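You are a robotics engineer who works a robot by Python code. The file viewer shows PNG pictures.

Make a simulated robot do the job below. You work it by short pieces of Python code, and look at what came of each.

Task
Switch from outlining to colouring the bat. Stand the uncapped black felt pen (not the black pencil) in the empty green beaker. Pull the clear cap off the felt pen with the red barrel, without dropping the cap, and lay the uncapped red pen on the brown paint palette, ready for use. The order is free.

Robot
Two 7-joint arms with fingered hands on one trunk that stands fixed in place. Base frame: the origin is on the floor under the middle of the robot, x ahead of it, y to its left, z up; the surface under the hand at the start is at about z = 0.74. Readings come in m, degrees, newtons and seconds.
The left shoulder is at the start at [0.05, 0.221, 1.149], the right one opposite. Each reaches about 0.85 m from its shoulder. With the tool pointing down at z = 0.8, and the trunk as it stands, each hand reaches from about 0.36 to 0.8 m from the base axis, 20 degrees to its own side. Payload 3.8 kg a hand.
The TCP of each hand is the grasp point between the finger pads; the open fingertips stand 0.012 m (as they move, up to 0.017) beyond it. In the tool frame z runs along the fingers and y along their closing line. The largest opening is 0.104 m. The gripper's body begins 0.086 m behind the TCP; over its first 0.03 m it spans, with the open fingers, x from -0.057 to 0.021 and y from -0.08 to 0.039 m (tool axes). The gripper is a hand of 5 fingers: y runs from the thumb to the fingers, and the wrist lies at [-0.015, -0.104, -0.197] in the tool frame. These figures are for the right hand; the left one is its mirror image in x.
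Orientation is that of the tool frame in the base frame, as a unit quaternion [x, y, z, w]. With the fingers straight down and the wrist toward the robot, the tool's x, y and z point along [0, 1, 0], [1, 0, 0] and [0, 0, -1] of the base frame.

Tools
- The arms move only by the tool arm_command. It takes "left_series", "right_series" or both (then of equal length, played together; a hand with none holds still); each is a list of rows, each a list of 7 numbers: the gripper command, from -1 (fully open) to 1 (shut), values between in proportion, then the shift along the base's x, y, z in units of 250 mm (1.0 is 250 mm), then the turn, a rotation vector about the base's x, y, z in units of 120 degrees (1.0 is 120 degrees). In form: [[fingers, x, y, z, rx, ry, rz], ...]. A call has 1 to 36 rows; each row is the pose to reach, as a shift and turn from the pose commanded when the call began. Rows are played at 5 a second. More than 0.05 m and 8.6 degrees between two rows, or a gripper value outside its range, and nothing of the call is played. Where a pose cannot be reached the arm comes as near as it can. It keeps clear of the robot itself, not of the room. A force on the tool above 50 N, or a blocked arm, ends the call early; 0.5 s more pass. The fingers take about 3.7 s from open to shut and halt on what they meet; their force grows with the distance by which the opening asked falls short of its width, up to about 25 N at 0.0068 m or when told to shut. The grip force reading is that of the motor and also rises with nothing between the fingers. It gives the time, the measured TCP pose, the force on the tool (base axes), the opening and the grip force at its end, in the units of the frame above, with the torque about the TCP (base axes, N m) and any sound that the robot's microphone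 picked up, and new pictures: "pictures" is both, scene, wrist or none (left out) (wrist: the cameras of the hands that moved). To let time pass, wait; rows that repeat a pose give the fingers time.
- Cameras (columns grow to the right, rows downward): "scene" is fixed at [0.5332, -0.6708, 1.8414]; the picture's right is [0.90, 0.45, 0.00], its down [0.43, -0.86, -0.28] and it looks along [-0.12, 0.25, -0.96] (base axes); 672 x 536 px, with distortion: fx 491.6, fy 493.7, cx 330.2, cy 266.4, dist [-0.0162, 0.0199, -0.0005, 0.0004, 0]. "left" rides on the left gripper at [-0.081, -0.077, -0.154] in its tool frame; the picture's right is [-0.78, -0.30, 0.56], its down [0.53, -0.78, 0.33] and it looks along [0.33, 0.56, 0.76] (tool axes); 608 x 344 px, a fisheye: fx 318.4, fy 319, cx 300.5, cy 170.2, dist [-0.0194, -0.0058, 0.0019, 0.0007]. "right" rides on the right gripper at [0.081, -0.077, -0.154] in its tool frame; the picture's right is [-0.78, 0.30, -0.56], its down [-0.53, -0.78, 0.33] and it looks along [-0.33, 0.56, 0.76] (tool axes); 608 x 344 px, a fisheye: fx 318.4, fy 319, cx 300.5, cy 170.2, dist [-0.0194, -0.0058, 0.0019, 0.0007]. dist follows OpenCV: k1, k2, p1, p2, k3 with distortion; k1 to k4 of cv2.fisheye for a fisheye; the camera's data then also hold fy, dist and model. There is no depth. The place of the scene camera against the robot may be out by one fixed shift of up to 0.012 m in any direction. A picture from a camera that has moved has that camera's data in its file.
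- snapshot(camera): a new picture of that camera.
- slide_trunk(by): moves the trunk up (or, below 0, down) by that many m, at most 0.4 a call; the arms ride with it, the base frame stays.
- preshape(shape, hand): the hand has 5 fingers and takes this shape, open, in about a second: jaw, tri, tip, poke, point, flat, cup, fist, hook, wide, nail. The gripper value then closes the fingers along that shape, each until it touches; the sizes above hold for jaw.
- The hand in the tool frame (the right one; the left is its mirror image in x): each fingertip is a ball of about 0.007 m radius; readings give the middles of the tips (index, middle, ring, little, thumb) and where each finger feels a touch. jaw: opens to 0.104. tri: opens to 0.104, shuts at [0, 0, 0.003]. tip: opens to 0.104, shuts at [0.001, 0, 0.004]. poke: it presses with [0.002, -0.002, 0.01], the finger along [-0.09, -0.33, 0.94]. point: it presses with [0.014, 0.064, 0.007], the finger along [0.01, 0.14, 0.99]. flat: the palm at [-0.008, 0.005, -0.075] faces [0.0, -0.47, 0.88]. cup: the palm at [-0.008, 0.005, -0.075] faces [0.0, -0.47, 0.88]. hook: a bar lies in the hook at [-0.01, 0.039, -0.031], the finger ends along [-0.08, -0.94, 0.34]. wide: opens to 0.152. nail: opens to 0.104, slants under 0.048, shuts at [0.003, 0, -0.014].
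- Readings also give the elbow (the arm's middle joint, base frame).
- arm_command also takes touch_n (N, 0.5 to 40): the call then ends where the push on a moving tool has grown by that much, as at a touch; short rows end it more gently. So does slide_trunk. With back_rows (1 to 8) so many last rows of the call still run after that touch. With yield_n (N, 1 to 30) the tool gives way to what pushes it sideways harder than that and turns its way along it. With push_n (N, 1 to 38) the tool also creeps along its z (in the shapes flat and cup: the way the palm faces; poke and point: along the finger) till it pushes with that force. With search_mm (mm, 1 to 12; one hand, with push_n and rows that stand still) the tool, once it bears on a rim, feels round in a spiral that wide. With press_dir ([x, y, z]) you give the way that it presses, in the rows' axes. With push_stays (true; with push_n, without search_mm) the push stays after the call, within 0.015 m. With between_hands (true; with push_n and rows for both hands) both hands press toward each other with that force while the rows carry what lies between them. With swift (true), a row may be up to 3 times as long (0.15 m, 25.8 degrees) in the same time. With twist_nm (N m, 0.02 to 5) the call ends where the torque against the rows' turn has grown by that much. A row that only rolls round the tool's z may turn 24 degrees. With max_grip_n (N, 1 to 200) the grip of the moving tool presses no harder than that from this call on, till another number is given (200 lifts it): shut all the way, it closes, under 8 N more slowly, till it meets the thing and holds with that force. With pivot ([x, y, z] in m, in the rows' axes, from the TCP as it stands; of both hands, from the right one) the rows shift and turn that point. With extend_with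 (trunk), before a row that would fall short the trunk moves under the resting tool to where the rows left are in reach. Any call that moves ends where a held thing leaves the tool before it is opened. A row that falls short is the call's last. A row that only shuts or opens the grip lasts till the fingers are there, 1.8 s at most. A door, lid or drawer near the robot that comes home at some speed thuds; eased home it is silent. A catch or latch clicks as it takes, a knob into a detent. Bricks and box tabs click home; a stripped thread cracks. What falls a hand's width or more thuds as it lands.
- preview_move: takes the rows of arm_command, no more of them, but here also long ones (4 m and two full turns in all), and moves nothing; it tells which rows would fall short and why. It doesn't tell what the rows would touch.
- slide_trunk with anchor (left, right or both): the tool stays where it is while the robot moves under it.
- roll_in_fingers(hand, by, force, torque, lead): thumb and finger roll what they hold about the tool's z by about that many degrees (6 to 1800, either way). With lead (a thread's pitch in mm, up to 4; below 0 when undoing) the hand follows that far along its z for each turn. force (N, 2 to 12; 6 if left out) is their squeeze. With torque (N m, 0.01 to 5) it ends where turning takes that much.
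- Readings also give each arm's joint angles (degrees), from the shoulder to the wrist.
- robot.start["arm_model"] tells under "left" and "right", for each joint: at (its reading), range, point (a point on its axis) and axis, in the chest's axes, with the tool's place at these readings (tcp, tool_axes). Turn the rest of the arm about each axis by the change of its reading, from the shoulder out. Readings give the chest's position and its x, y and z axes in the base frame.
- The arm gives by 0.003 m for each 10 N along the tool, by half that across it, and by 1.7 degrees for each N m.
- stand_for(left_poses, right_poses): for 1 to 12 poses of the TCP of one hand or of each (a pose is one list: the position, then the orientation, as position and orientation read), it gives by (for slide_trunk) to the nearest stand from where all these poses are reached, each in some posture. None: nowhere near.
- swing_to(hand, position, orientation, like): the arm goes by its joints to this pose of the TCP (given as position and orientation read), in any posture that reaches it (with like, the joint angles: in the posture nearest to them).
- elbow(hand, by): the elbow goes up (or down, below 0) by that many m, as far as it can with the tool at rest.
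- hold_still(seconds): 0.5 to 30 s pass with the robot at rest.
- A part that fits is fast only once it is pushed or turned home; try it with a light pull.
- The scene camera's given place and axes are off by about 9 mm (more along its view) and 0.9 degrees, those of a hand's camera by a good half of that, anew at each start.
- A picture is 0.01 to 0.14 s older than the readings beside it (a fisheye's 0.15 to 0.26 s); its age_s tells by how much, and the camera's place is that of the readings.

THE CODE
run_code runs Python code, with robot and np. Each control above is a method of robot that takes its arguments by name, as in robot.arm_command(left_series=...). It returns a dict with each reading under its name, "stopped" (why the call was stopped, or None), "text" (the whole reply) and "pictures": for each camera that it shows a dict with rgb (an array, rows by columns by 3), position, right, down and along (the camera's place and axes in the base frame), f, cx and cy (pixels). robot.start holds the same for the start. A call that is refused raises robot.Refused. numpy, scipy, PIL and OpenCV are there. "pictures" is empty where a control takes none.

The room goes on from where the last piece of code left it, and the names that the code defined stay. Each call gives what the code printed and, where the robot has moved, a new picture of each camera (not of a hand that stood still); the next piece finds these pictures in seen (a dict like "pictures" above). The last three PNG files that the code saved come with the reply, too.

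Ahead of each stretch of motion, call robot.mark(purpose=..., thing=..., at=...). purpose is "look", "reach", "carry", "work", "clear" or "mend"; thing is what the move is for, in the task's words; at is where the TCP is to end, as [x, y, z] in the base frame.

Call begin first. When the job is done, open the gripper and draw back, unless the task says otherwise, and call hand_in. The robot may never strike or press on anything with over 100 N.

Request:
begin()

```text
The code runs in /workdir/runs/start0.
t: 0.0
left_position: [0.4284, -0.0408, 1.0402]
left_orientation: [0.708, 0.707, -0.001, -0.001]
left_contact_force: [-0.3, 0.1, -0.5]
left_ft_torque: [-0.01, -0.02, 0.02]
left_gripper_width: 0.1035
left_finger_force: 0.0
left_shape: jaw
left_fingertips: [[-0.0058, 0.0572, 0.0034], [0.0116, 0.0591, 0.0038], [0.028, 0.0601, 0.0002], [0.0432, 0.0572, -0.0189], [0.0003, -0.0601, 0.0025]]
left_joint angles: [97.1, 19.6, -73.7, 116.1, 58.0, -106.0, 86.8]
left_elbow: [0.3351, 0.2919, 1.1553]
right_position: [0.3617, -0.3818, 1.1155]
right_orientation: [0.707, 0.708, 0.0, 0.0]
right_contact_force: [-0.8, -0.4, -0.1]
right_ft_torque: [-0.03, 0.02, 0.01]
right_gripper_width: 0.1036
right_finger_force: 0.0
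right_shape: jaw
right_fingertips: [[0.0061, 0.0578, 0.0029], [-0.011, 0.0596, 0.0038], [-0.0283, 0.0586, 0.0007], [-0.0427, 0.0573, -0.0188], [0.0006, -0.0592, 0.0025]]
right_joint angles: [-2.5, 71.7, 54.9, 130.2, -95.6, 102.3, -154.7]
right_elbow: [0.0543, -0.5065, 1.0812]
trunk travel left (down, up): [-0.227, 0.23]
chest position: [0.0106, 0.0001, 1.1552]
chest axes: [[0.9903, 0.0002, -0.1392], [-0.0002, 1.0, 0.0001], [0.1392, -0.0001, 0.9903]]
at 0 s; pictures: scene, right, left
```

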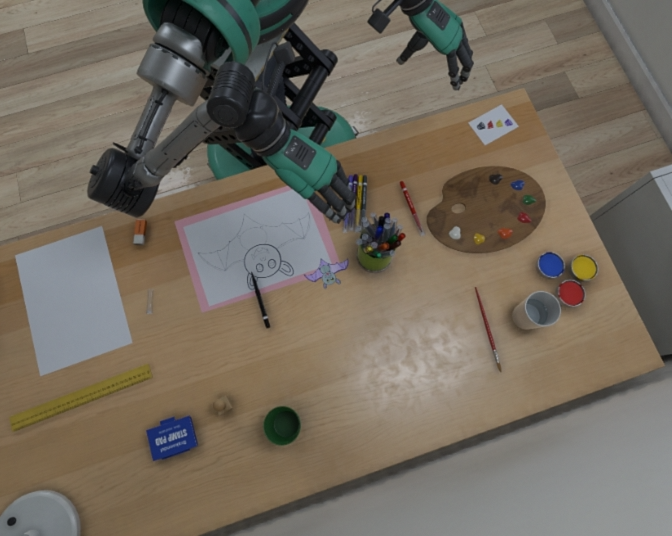

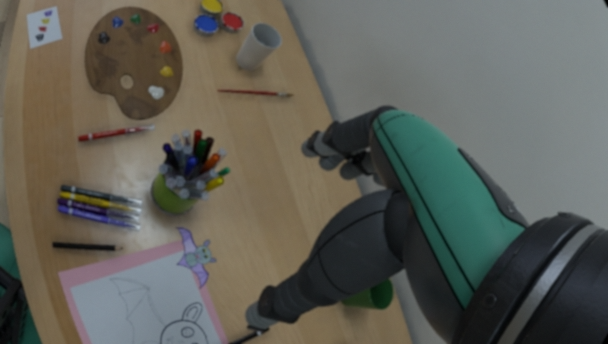

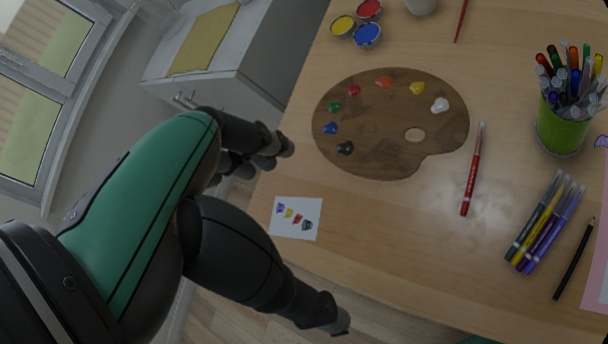

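```python
import cv2, json
from PIL import Image
S=robot.start
print(S.keys())
for k,v in S['pictures'].items():
    print(k,{a:b for a,b in v.items() if a!='rgb'})
print(S['arm_model'])
def crop(img,box,s,name):
    x0,y0,x1,y1=box
    im=cv2.resize(img[y0:y1,x0:x1],None,fx=s,fy=s,interpolation=cv2.INTER_CUBIC)
    Image.fromarray(im).save(name)
sc=S['pictures']['scene']['rgb']
crop(sc,(140,160,460,460),3.5,'a.png')
crop(S['pictures']['left']['rgb'],(300,0,608,344),3,'b.png')
crop(S['pictures']['right']['rgb'],(0,0,420,344),3,'c.png')
```

```text
dict_keys(['stopped', 'text', 't', 'left_position', 'left_orientation', 'left_contact_force', 'left_ft_torque', 'left_gripper_width', 'left_finger_force', 'left_shape', 'left_fingertips', 'left_joint angles', 'left_elbow', 'right_position', 'right_orientation', 'right_contact_force', 'right_ft_torque', 'right_gripper_width', 'right_finger_force', 'right_shape', 'right_fingertips', 'right_joint angles', 'right_elbow', 'trunk travel left (down, up)', 'chest position', 'chest axes', 'pictures', 'arm_model'])
scene {'position': array([ 0.5332, -0.6708,  1.8414]), 'right': array([0.8953, 0.4454, 0.    ]), 'down': array([ 0.4275, -0.8595, -0.2803]), 'along': array([-0.1248,  0.251 , -0.9599]), 'f': 491.6, 'cx': 330.2, 'cy': 266.4, 'fy': 493.7, 'dist': array([-0.0162,  0.0199, -0.0005,  0.0004,  0.    ]), 'model': 'radial', 'age_s': 0.077}
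right {'position': array([ 0.2848, -0.298 ,  1.2689]), 'right': array([ 0.296 , -0.7761,  0.5567]), 'down': array([-0.7765, -0.5349, -0.3329]), 'along': array([ 0.5563, -0.3337, -0.7611]), 'f': 318.4, 'cx': 300.5, 'cy': 170.2, 'fy': 319.0, 'dist': array([-0.0194, -0.0058,  0.0019,  0.0007]), 'model': 'fisheye', 'age_s': 0.165}
left {'position': array([ 0.3512, -0.1216,  1.1967]), 'right': array([-0.2976, -0.7762, -0.5558]), 'down': array([-0.7775,  0.5349, -0.3306]), 'along': array([ 0.5539,  0.3338, -0.7627]), 'f': 318.4, 'cx': 300.5, 'cy': 170.2, 'fy': 319.0, 'dist': array([-0.0194, -0.0058,  0.0019,  0.0007]), 'model': 'fisheye', 'age_s': 0.175}
{'left': {'at': [97.05, 19.61, -73.73, 116.14, 58.02, -106.0, 86.76], 'range': [[-66.0, 170.0], [-23.0, 147.0], [-147.0, 147.0], [2.0, 144.0], [-164.0, 164.0], [-115.0, 115.0], [-172.0, 172.0]], 'point': [[0.0397, 0.1522, 0.0002], [0.0397, 0.2212, 0.0002], [0.1216, 0.2506, 0.0104], [0.3212, 0.2925, 0.0434], [0.3334, 0.1889, 0.0752], [0.2986, -0.0251, 0.1275], [0.3375, -0.0251, 0.0885]], 'axis': [[0.0, -1.0, 0.0001], [-0.123, 0.0001, 0.9924], [-0.9348, -0.3356, -0.1158], [0.2114, -0.264, -0.9411], [0.1558, 0.9596, -0.2342], [-0.7065, -0.0575, -0.7054], [-0.7065, 0.0002, 0.7077]], 'slides': [False, False, False, False, False, False, False], 'tcp': [0.4293, -0.0402, -0.0534], 'tool_axes': [[-0.0005, 1.0, -0.0008], [0.9904, 0.0006, 0.1384], [0.1384, -0.0008, -0.9904]]}, 'right': {'at': [-2.51, 71.72, 54.91, 130.24, -95.64, 102.33, -154.74], 'range': [[-66.0, 170.0], [-23.0, 147.0], [-147.0, 147.0], [2.0, 144.0], [-164.0, 164.0], [-115.0, 115.0], [-172.0, 172.0]], 'point': [[0.0397, -0.152, 0.0002], [0.0397, -0.221, 0.0003], [0.0385, -0.3042, -0.0272], [0.0537, -0.5059, -0.069], [0.1147, -0.4884, 0.0197], [0.2202, -0.3953, 0.1927],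 [0.2591, -0.3953, 0.1538]], 'axis': [[0.0, -1.0, 0.0001], [-0.999, 0.0, 0.0436], [-0.0137, -0.9496, -0.3133], [-0.7936, -0.1803, 0.5811], [0.4732, 0.4175, 0.7758], [-0.3026, 0.904, -0.3019], [0.7072, 0.0006, -0.707]], 'slides': [False, False, False, False, False, False, False], 'tcp': [0.3511, -0.3802, 0.0119], 'tool_axes': [[-0.001, 1.0, -0.0002], [0.9902, 0.001, 0.1393], [0.1393, 0.0, -0.9902]]}}
at 0 s; pictures: a.png, b.png, c.png
```

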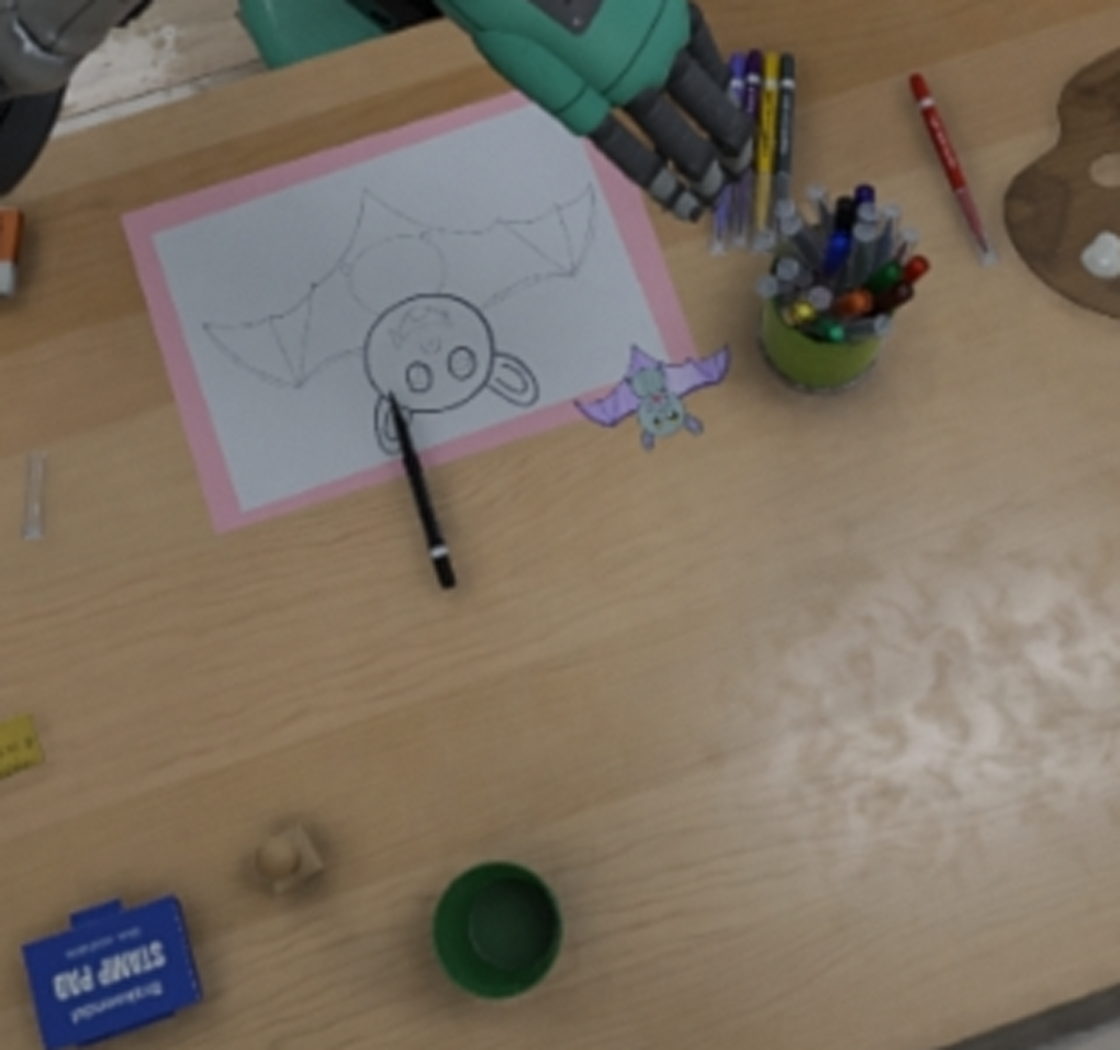

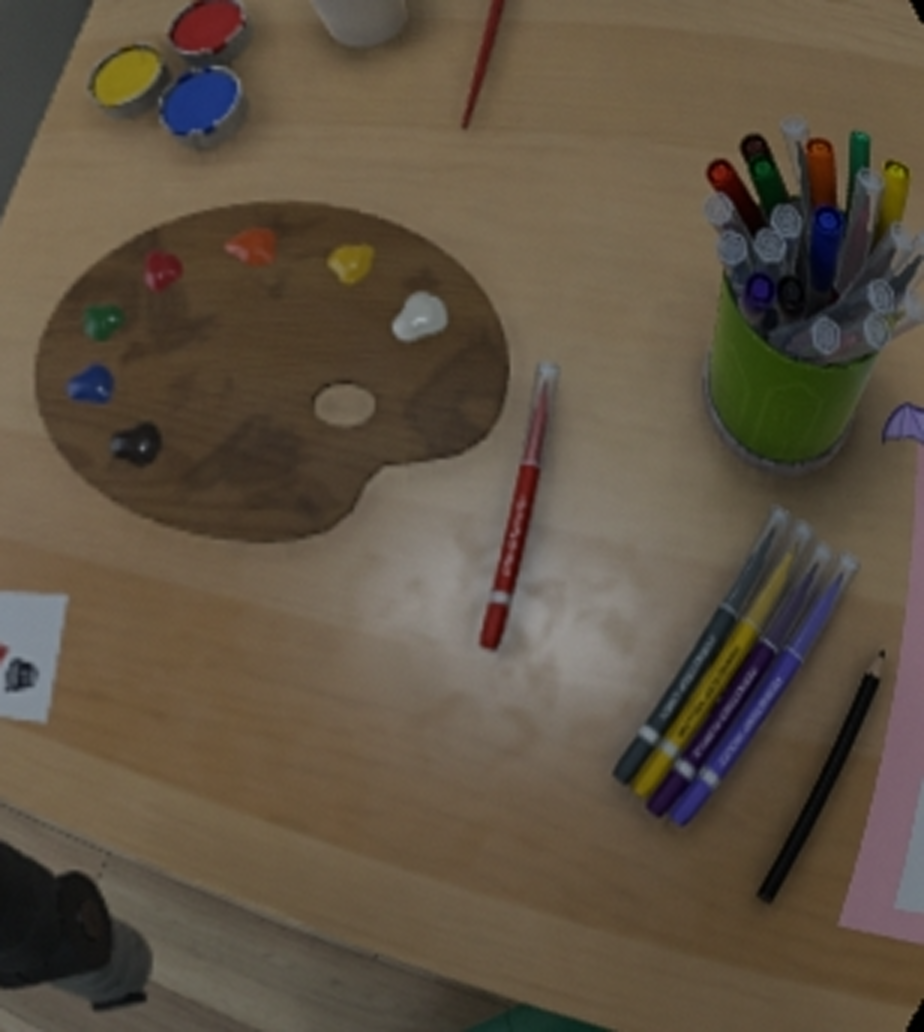

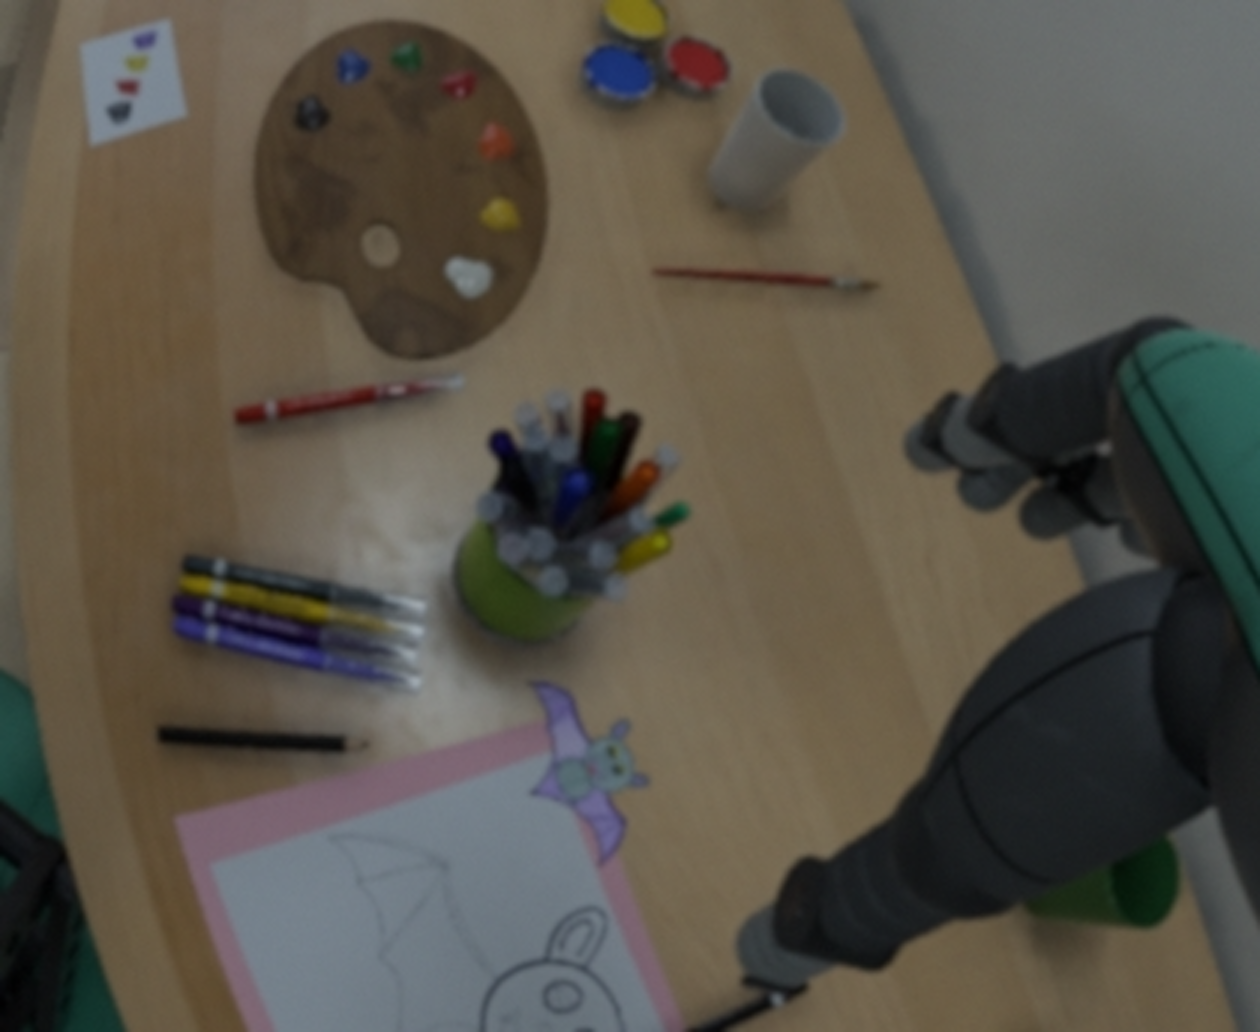

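```python
from scipy.spatial.transform import Rotation as Rot, Slerp
np.set_printoptions(precision=4,suppress=True,linewidth=150)
def ray(c,u,v):
    K=np.array([[c['f'],0,c['cx']],[0,c['fy'],c['cy']],[0,0,1.]])
    p=np.array([[[u,v]]],float)
    if c['model']=='fisheye': n=cv2.fisheye.undistortPoints(p,K,np.array(c['dist'],float))[0,0]
    else: n=cv2.undistortPoints(p,K,np.array(c['dist'],float))[0,0]
    d=n[0]*np.array(c['right'])+n[1]*np.array(c['down'])+np.array(c['along'])
    return np.array(c['position']),d/np.linalg.norm(d)
def onz(c,u,v,z):
    o,d=ray(c,u,v); return o+d*(z-o[2])/d[2]
def proj(c,P):
    P=np.atleast_2d(P).astype(float)
    K=np.array([[c['f'],0,c['cx']],[0,c['fy'],c['cy']],[0,0,1.]])
    R=np.array([c['right'],c['down'],c['along']])
    Q=((P-c['position'])@R.T).reshape(-1,1,3)
    if c['model']=='fisheye': r=cv2.fisheye.projectPoints(Q,np.zeros(3),np.zeros(3),K,np.array(c['dist'],float))[0]
    else: r=cv2.projectPoints(Q,np.zeros(3),np.zeros(3),K,np.array(c['dist'],float))[0]
    return r.reshape(-1,2)
def tri(obs):
    A=np.zeros((3,3));b=np.zeros(3);rs=[ray(*o) for o in obs]
    for o,d in rs:
        M=np.eye(3)-np.outer(d,d);A+=M;b+=M@o
    P=np.linalg.solve(A,b)
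    return P,[round(float(np.linalg.norm(np.cross(P-o,d))),4) for o,d in rs]
C0=S['pictures']; cs,cl,cr=C0['scene'],C0['left'],C0['right']
def ua(x,y): return (140+(x+.5)/3.5-.5,160+(y+.5)/3.5-.5)
def ub(x,y): return (300+(x+.5)/3-.5,(y+.5)/3-.5)
def uc(x,y): return ((x+.5)/3-.5,(y+.5)/3-.5)
pts={'red butt':(ua(916,75),ub(489,647),uc(236,416)),
'red cap end':(ua(991,263),ub(548,365),uc(465,381)),
'red ring':(ua(926,104),ub(500,597),uc(271,409)),
'white':(ua(1103,256),ub(420,317),uc(469,276)),
'grey butt':(ua(787,55),ub(620,779),uc(183,564)),
'pencil tip':(None,ub(883,652),uc(369,744)),
'pencil butt':(None,ub(765,899),uc(159,735)),
'pink corner':(None,ub(839,926),uc(175,819)),
'hole':((458.5,208.5),ub(344,404),uc(380,245)),
'brush butt':((476,287),ub(465,127),uc(653,271)),
}
for k,(a,b,c) in pts.items():
    print(k)
    print('  LR',tri([(cl,*b),(cr,*c)]))
    if a: print('  all',tri([(cs,*a),(cl,*b),(cr,*c)]), 'S',onz(cs,*a,.745))
    print('  L',onz(cl,*b,.745),'R',onz(cr,*c,.745))
print('black tip',onz(cs,*ua(391,390),.745),'butt',onz(cs,*ua(448,586),.745), 'ring',onz(cs,*ua(438,552),.745),onz(cr,*uc(777,999),.745))
crop(sc,(240,390,320,460),10,'a.png')
crop(sc,(390,150,610,380),5,'b.png')
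crop(cl['rgb'],(440,105,510,225),9,'c.png')
```

```text
red butt
  LR (array([ 0.4529, -0.1302,  0.762 ]), [0.0006, 0.0006])
  all (array([ 0.4509, -0.1301,  0.7721]), [0.0036, 0.001, 0.0035]) S [ 0.4501 -0.1125  0.745 ]
  L [ 0.4563 -0.1304  0.745 ] R [ 0.4591 -0.1247  0.745 ]
red cap end
  LR (array([ 0.5516, -0.2301,  0.7648]), [0.0001, 0.0001])
  all (array([ 0.5506, -0.2289,  0.7686]), [0.0025, 0.0008, 0.0018]) S [ 0.5524 -0.2169  0.745 ]
  L [ 0.5607 -0.2351  0.745 ] R [ 0.5623 -0.2274  0.745 ]
red ring
  LR (array([ 0.4684, -0.1458,  0.7647]), [0.0003, 0.0003])
  all (array([ 0.4664, -0.1457,  0.7727]), [0.0023, 0.0003, 0.0026]) S [ 0.4654 -0.1296  0.745 ]
  L [ 0.4741 -0.147   0.745 ] R [ 0.4753 -0.1398  0.745 ]
white
  LR (array([ 0.6131, -0.1913,  0.7671]), [0.001, 0.001])
  all (array([ 0.615 , -0.1903,  0.7659]), [0.0028, 0.0014, 0.0021]) S [ 0.6184 -0.1784  0.745 ]
  L [ 0.6278 -0.1951  0.745 ] R [ 0.6263 -0.1866  0.745 ]
grey butt
  LR (array([ 0.3688, -0.1542,  0.7607]), [0.0004, 0.0004])
  all (array([ 0.3675, -0.1544,  0.7723]), [0.0021, 0.0013, 0.0031]) S [ 0.3628 -0.1389  0.745 ]
  L [ 0.369  -0.1552  0.745 ] R [ 0.3718 -0.1499  0.745 ]
pencil tip
  LR (array([ 0.3442, -0.2902,  0.7654]), [0.0015, 0.0015])
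  L [ 0.3423 -0.2976  0.745 ] R [ 0.3481 -0.2904  0.745 ]
pencil butt
  LR (array([ 0.2861, -0.1899,  0.7607]), [0.0015, 0.0015])
  L [ 0.2823 -0.1918  0.745 ] R [ 0.2876 -0.1872  0.745 ]
pink corner
  LR (array([ 0.2539, -0.2169,  0.757 ]), [0.0018, 0.0018])
  L [ 0.2496 -0.2188  0.745 ] R [ 0.2549 -0.2157  0.745 ]
hole
  LR (array([ 0.5972, -0.1315,  0.7639]), [0.0015, 0.0015])
  all (array([ 0.5994, -0.1297,  0.7628]), [0.0039, 0.002, 0.0029]) S [ 0.6028 -0.1171  0.745 ]
  L [ 0.6097 -0.1321  0.745 ] R [ 0.6071 -0.1254  0.745 ]
brush butt
  LR (array([ 0.6954, -0.2859,  0.7722]), [0.0012, 0.0012])
  all (array([ 0.7066, -0.287 ,  0.761 ]), [0.0038, 0.0035, 0.0031]) S [ 0.7125 -0.2789  0.745 ]
  L [ 0.719  -0.2967  0.745 ] R [ 0.7162 -0.2852  0.745 ]
black tip [ 0.232  -0.4756  0.745 ] butt [ 0.3279 -0.5732  0.745 ] ring [ 0.3116 -0.5567  0.745 ] [ 0.3221 -0.5639  0.745 ]
at 0 s; pictures: a.png, b.png, c.png
```

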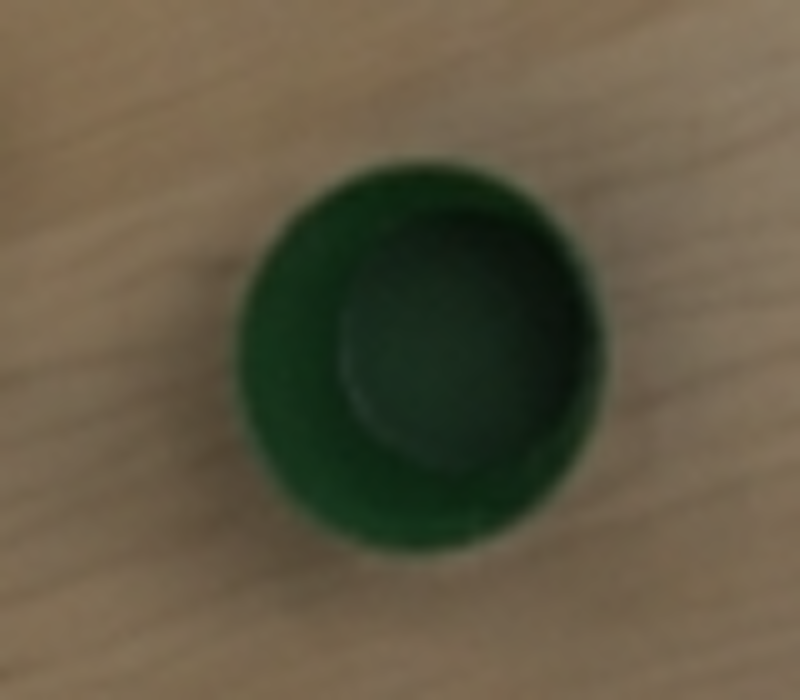

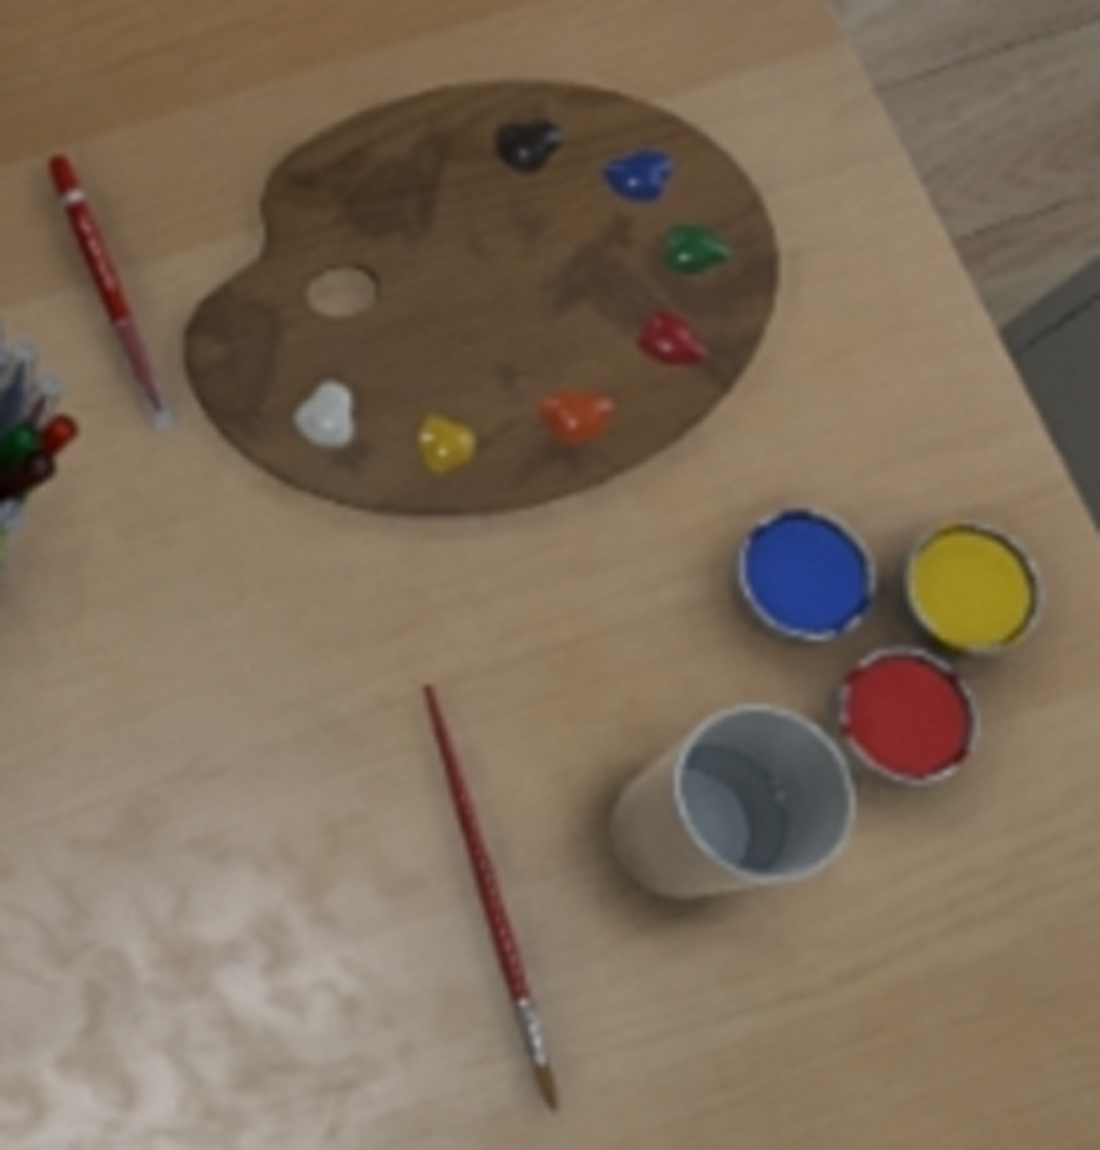

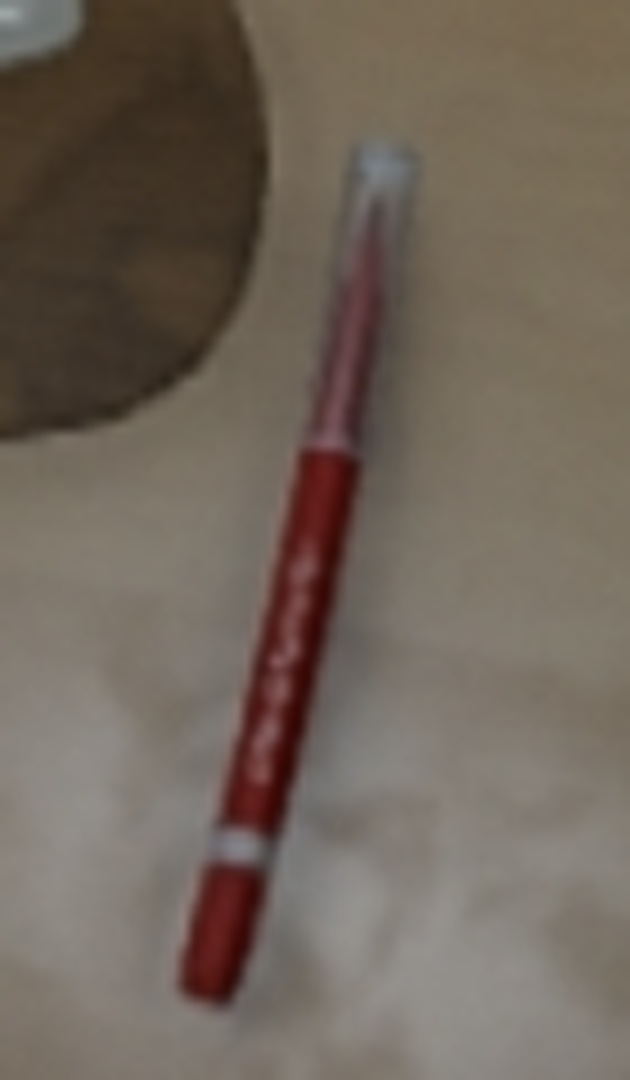

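```python
def avg(cam,n=6):
    ims=[];c=None
    for i in range(n):
        r=robot.snapshot(camera=cam); c=r['pictures'][cam]; ims.append(c['rgb'].astype(float))
    c=dict(c); c['rgb']=np.clip(np.mean(ims,0),0,255).astype(np.uint8); return c
cs,cl,cr=avg('scene'),avg('left'),avg('right')
def gam(im,g=0.6): return (255*(im/255.)**g).astype(np.uint8)
crop(gam(cl['rgb']),(200,100,380,344),5,'a.png')
crop(gam(cr['rgb']),(220,110,410,344),5,'b.png')
crop(gam(cs['rgb']),(250,0,500,240),5,'c.png')
print(onz(cs,281.7,425.2,.84),onz(cs,286,423.5,.75))
```

```text
[ 0.4612 -0.7376  0.84  ] [ 0.4613 -0.7366  0.75  ]
at 0 s; pictures: a.png, b.png, c.png
```

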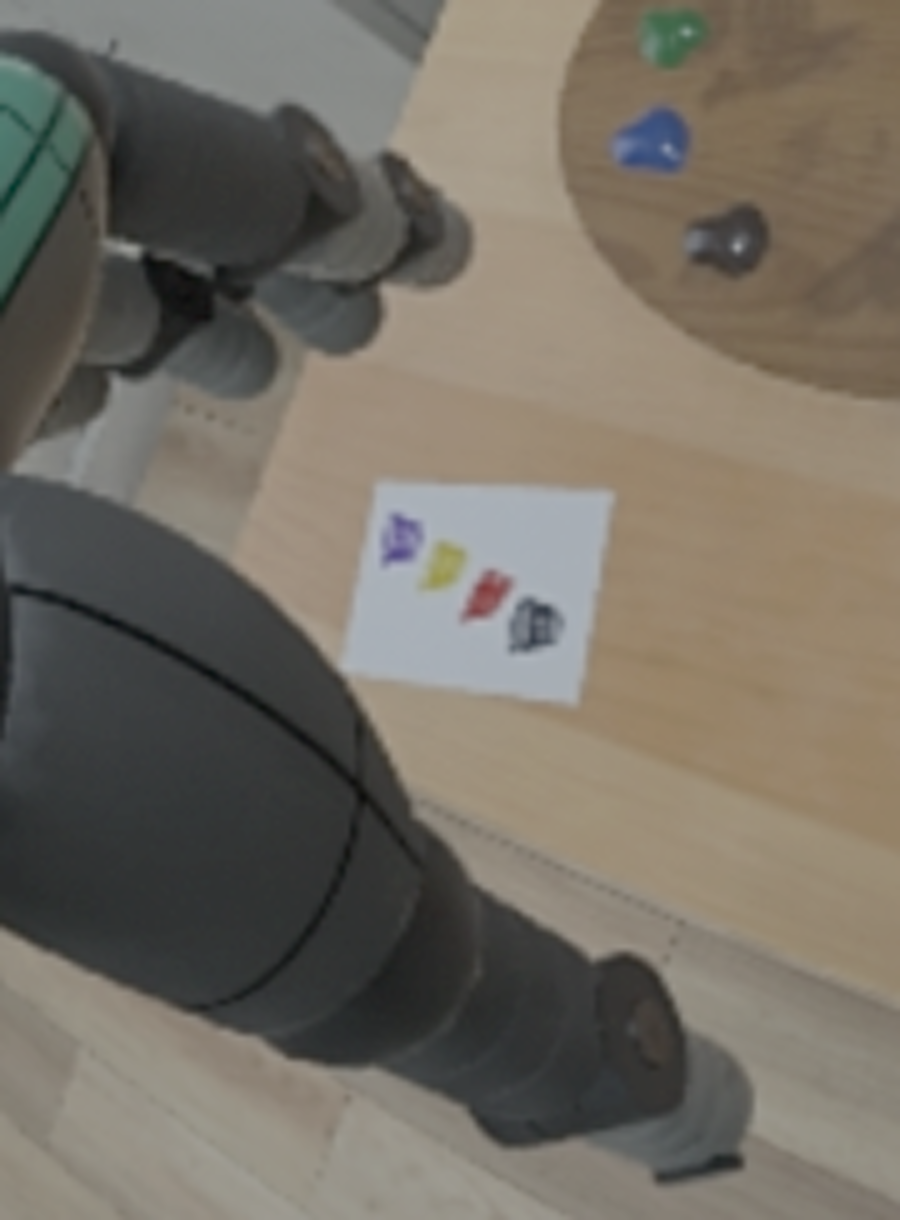

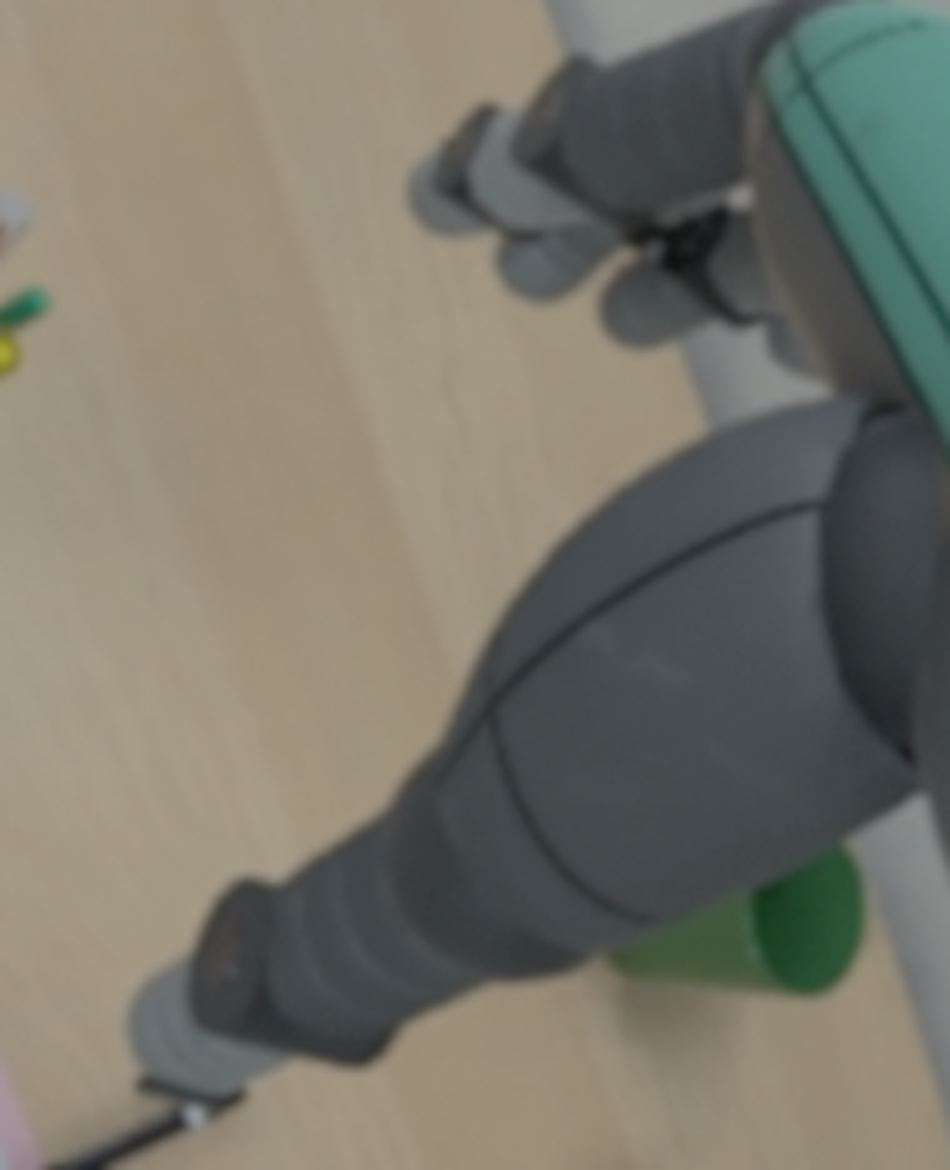

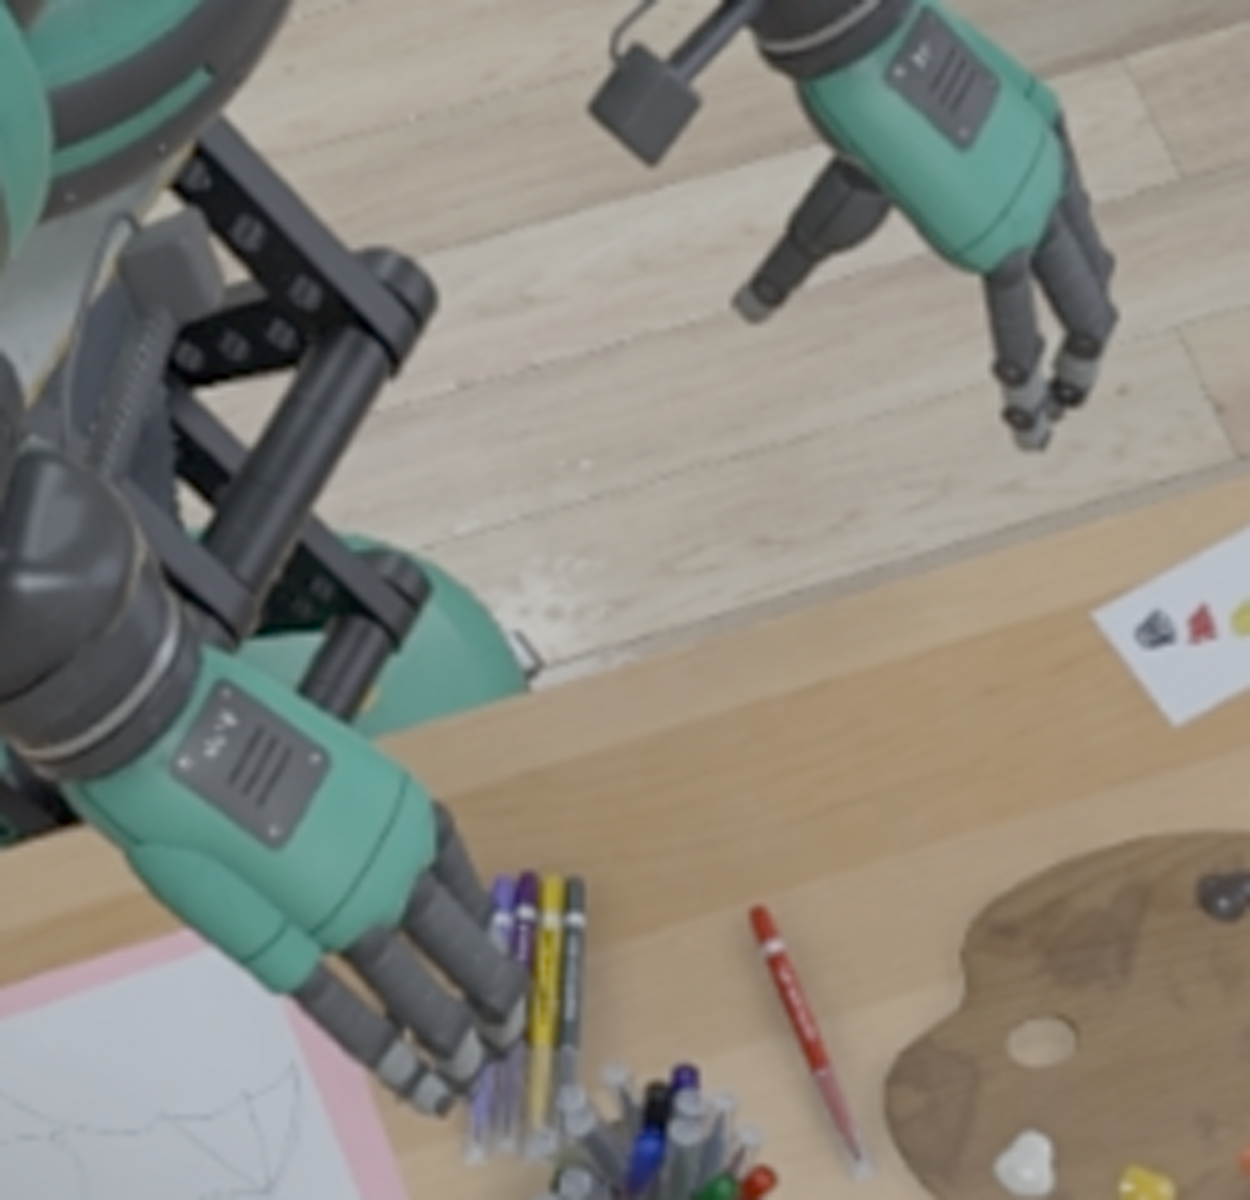

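```python
def ortho(c,x0,x1,y0,y1,z,res=0.001):
    xs=np.arange(x1,x0,-res); ys=np.arange(y1,y0,-res)
    X,Y=np.meshgrid(xs,ys,indexing='ij')
    P=np.stack([X.ravel(),Y.ravel(),np.full(X.size,z)],1)
    uv=proj(c,P).astype(np.float32)
    uv[((P-c['position'])@c['along'])<=0.01]=-10
    uv=uv.reshape(*X.shape,2)
    return cv2.remap(c['rgb'],uv[...,0],uv[...,1],cv2.INTER_CUBIC)
Image.fromarray(ortho(cs,0.05,0.95,-0.9,0.15,0.755)).save('a.png')
AM=S['arm_model']
def fk(h,q,st=S,full=False):
    m=AM[h];R=np.eye(3);t=np.zeros(3);ps=[]
    for i in range(7):
        a=np.array(m['axis'][i]);a=a/np.linalg.norm(a);p=np.array(m['point'][i])
        ps.append(R@p+t)
        Ri=Rot.from_rotvec(a*np.radians(q[i]-m['at'][i])).as_matrix()
        t=t+R@(p-Ri@p);R=R@Ri
    Cx=np.array(st['chest axes']).T;cp=np.array(st['chest position'])
    P=cp+Cx@(R@np.array(m['tcp'])+t);RR=Cx@R@np.array(m['tool_axes']).T
    if full: return P,RR,np.array([cp+Cx@p for p in ps])
    return P,RR
from scipy.optimize import least_squares
def ik(h,P,R,q0,st=S,w=2e-5):
    rg=np.array(AM[h]['range'])
    def f(q):
        p,r=fk(h,q,st)
        return np.r_[p-P,0.3*Rot.from_matrix(r@R.T).as_rotvec(),w*(q-q0)]
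    s=least_squares(f,np.clip(q0,rg[:,0]+.1,rg[:,1]-.1),bounds=(rg[:,0],rg[:,1]))
    return s.x,np.linalg.norm(s.fun[:6])
def pose(st,h): return np.array(st[h+'_position']),Rot.from_quat(st[h+'_orientation']).as_matrix()
for h,c in (('left',cl),('right',cr)):
    print(fk(h,S[h+'_joint angles'],full=True))
    p,R=pose(S,h); T=np.array(S[h+'_fingertips'])@R.T+p
    print(proj(c,T)); print(proj(cs,T)); print('cam in tool',R.T@(c['position']-p))
def over(c,P,box,s,name,rad=None,g=0.7):
    x0,y0,x1,y1=box
    im=cv2.resize(gam(c['rgb'],g)[y0:y1,x0:x1],None,fx=s,fy=s,interpolation=cv2.INTER_CUBIC).copy()
    P=np.atleast_2d(P)
    for Q,(u,v) in zip(P,proj(c,P)):
        q=(int(round((u-x0+.5)*s-.5)),int(round((v-y0+.5)*s-.5)))
        cv2.circle(im,q,2,(0,255,255),-1)
        if rad: cv2.circle(im,q,int(s*c['f']*rad/np.linalg.norm(Q-c['position'])),(0,255,255),1)
    Image.fromarray(im).save(name)
def tips(st,h):
    p,R=pose(st,h); return np.array(st[h+'_fingertips'])@R.T+p
over(cl,tips(S,'left'),(200,100,380,344),5,'b.png',.007)
over(cr,tips(S,'right'),(220,110,410,344),5,'c.png',.007)
```

```text
(array([ 0.4287, -0.0401,  1.0431]), array([[-0.002 ,  1.0001,  0.0004],
       [ 1.    ,  0.0019, -0.0017],
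       [-0.0016,  0.0004, -1.0001]]), array([[ 0.0499,  0.1523,  1.1499],
       [ 0.0499,  0.2213,  1.1499],
       [ 0.1324,  0.2507,  1.1487],
       [ 0.3347,  0.2926,  1.1538],
       [ 0.3512,  0.189 ,  1.1836],
       [ 0.3242, -0.025 ,  1.2403],
       [ 0.3573, -0.025 ,  1.1963]]))
[[287.3228 153.6777]
 [268.5503 165.2707]
 [248.7475 174.6021]
 [216.6865 180.3972]
 [337.6645 322.7277]]
[[453.745   91.7961]
 [458.0878  85.2975]
 [462.2995  77.7315]
 [466.5539  64.422 ]
 [398.9967  65.5797]]
cam in tool [-0.0809 -0.0775 -0.1563]
(array([ 0.3601, -0.38  ,  1.1181]), array([[-0.0008,  1.    ,  0.0002],
       [ 1.    ,  0.0008,  0.002 ],
       [ 0.0019,  0.0002, -1.    ]]), array([[ 0.05  , -0.1519,  1.1499],
       [ 0.05  , -0.2209,  1.1499],
       [ 0.045 , -0.3041,  1.1228],
       [ 0.0543, -0.5058,  1.0792],
       [ 0.127 , -0.4884,  1.1586],
       [ 0.2556, -0.3954,  1.3153],
       [ 0.2888, -0.3954,  1.2714]]))
[[319.4311 154.2145]
 [337.3268 165.9954]
 [356.965  178.3852]
 [389.2816 181.7587]
 [269.067  324.1861]]
[[348.7148 204.9695]
 [345.0513 214.5819]
 [339.7606 222.7324]
 [335.1176 225.613 ]
 [282.5898 178.0791]]
cam in tool [ 0.0839 -0.0768 -0.1534]
at 0 s; pictures: a.png, b.png, c.png
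```

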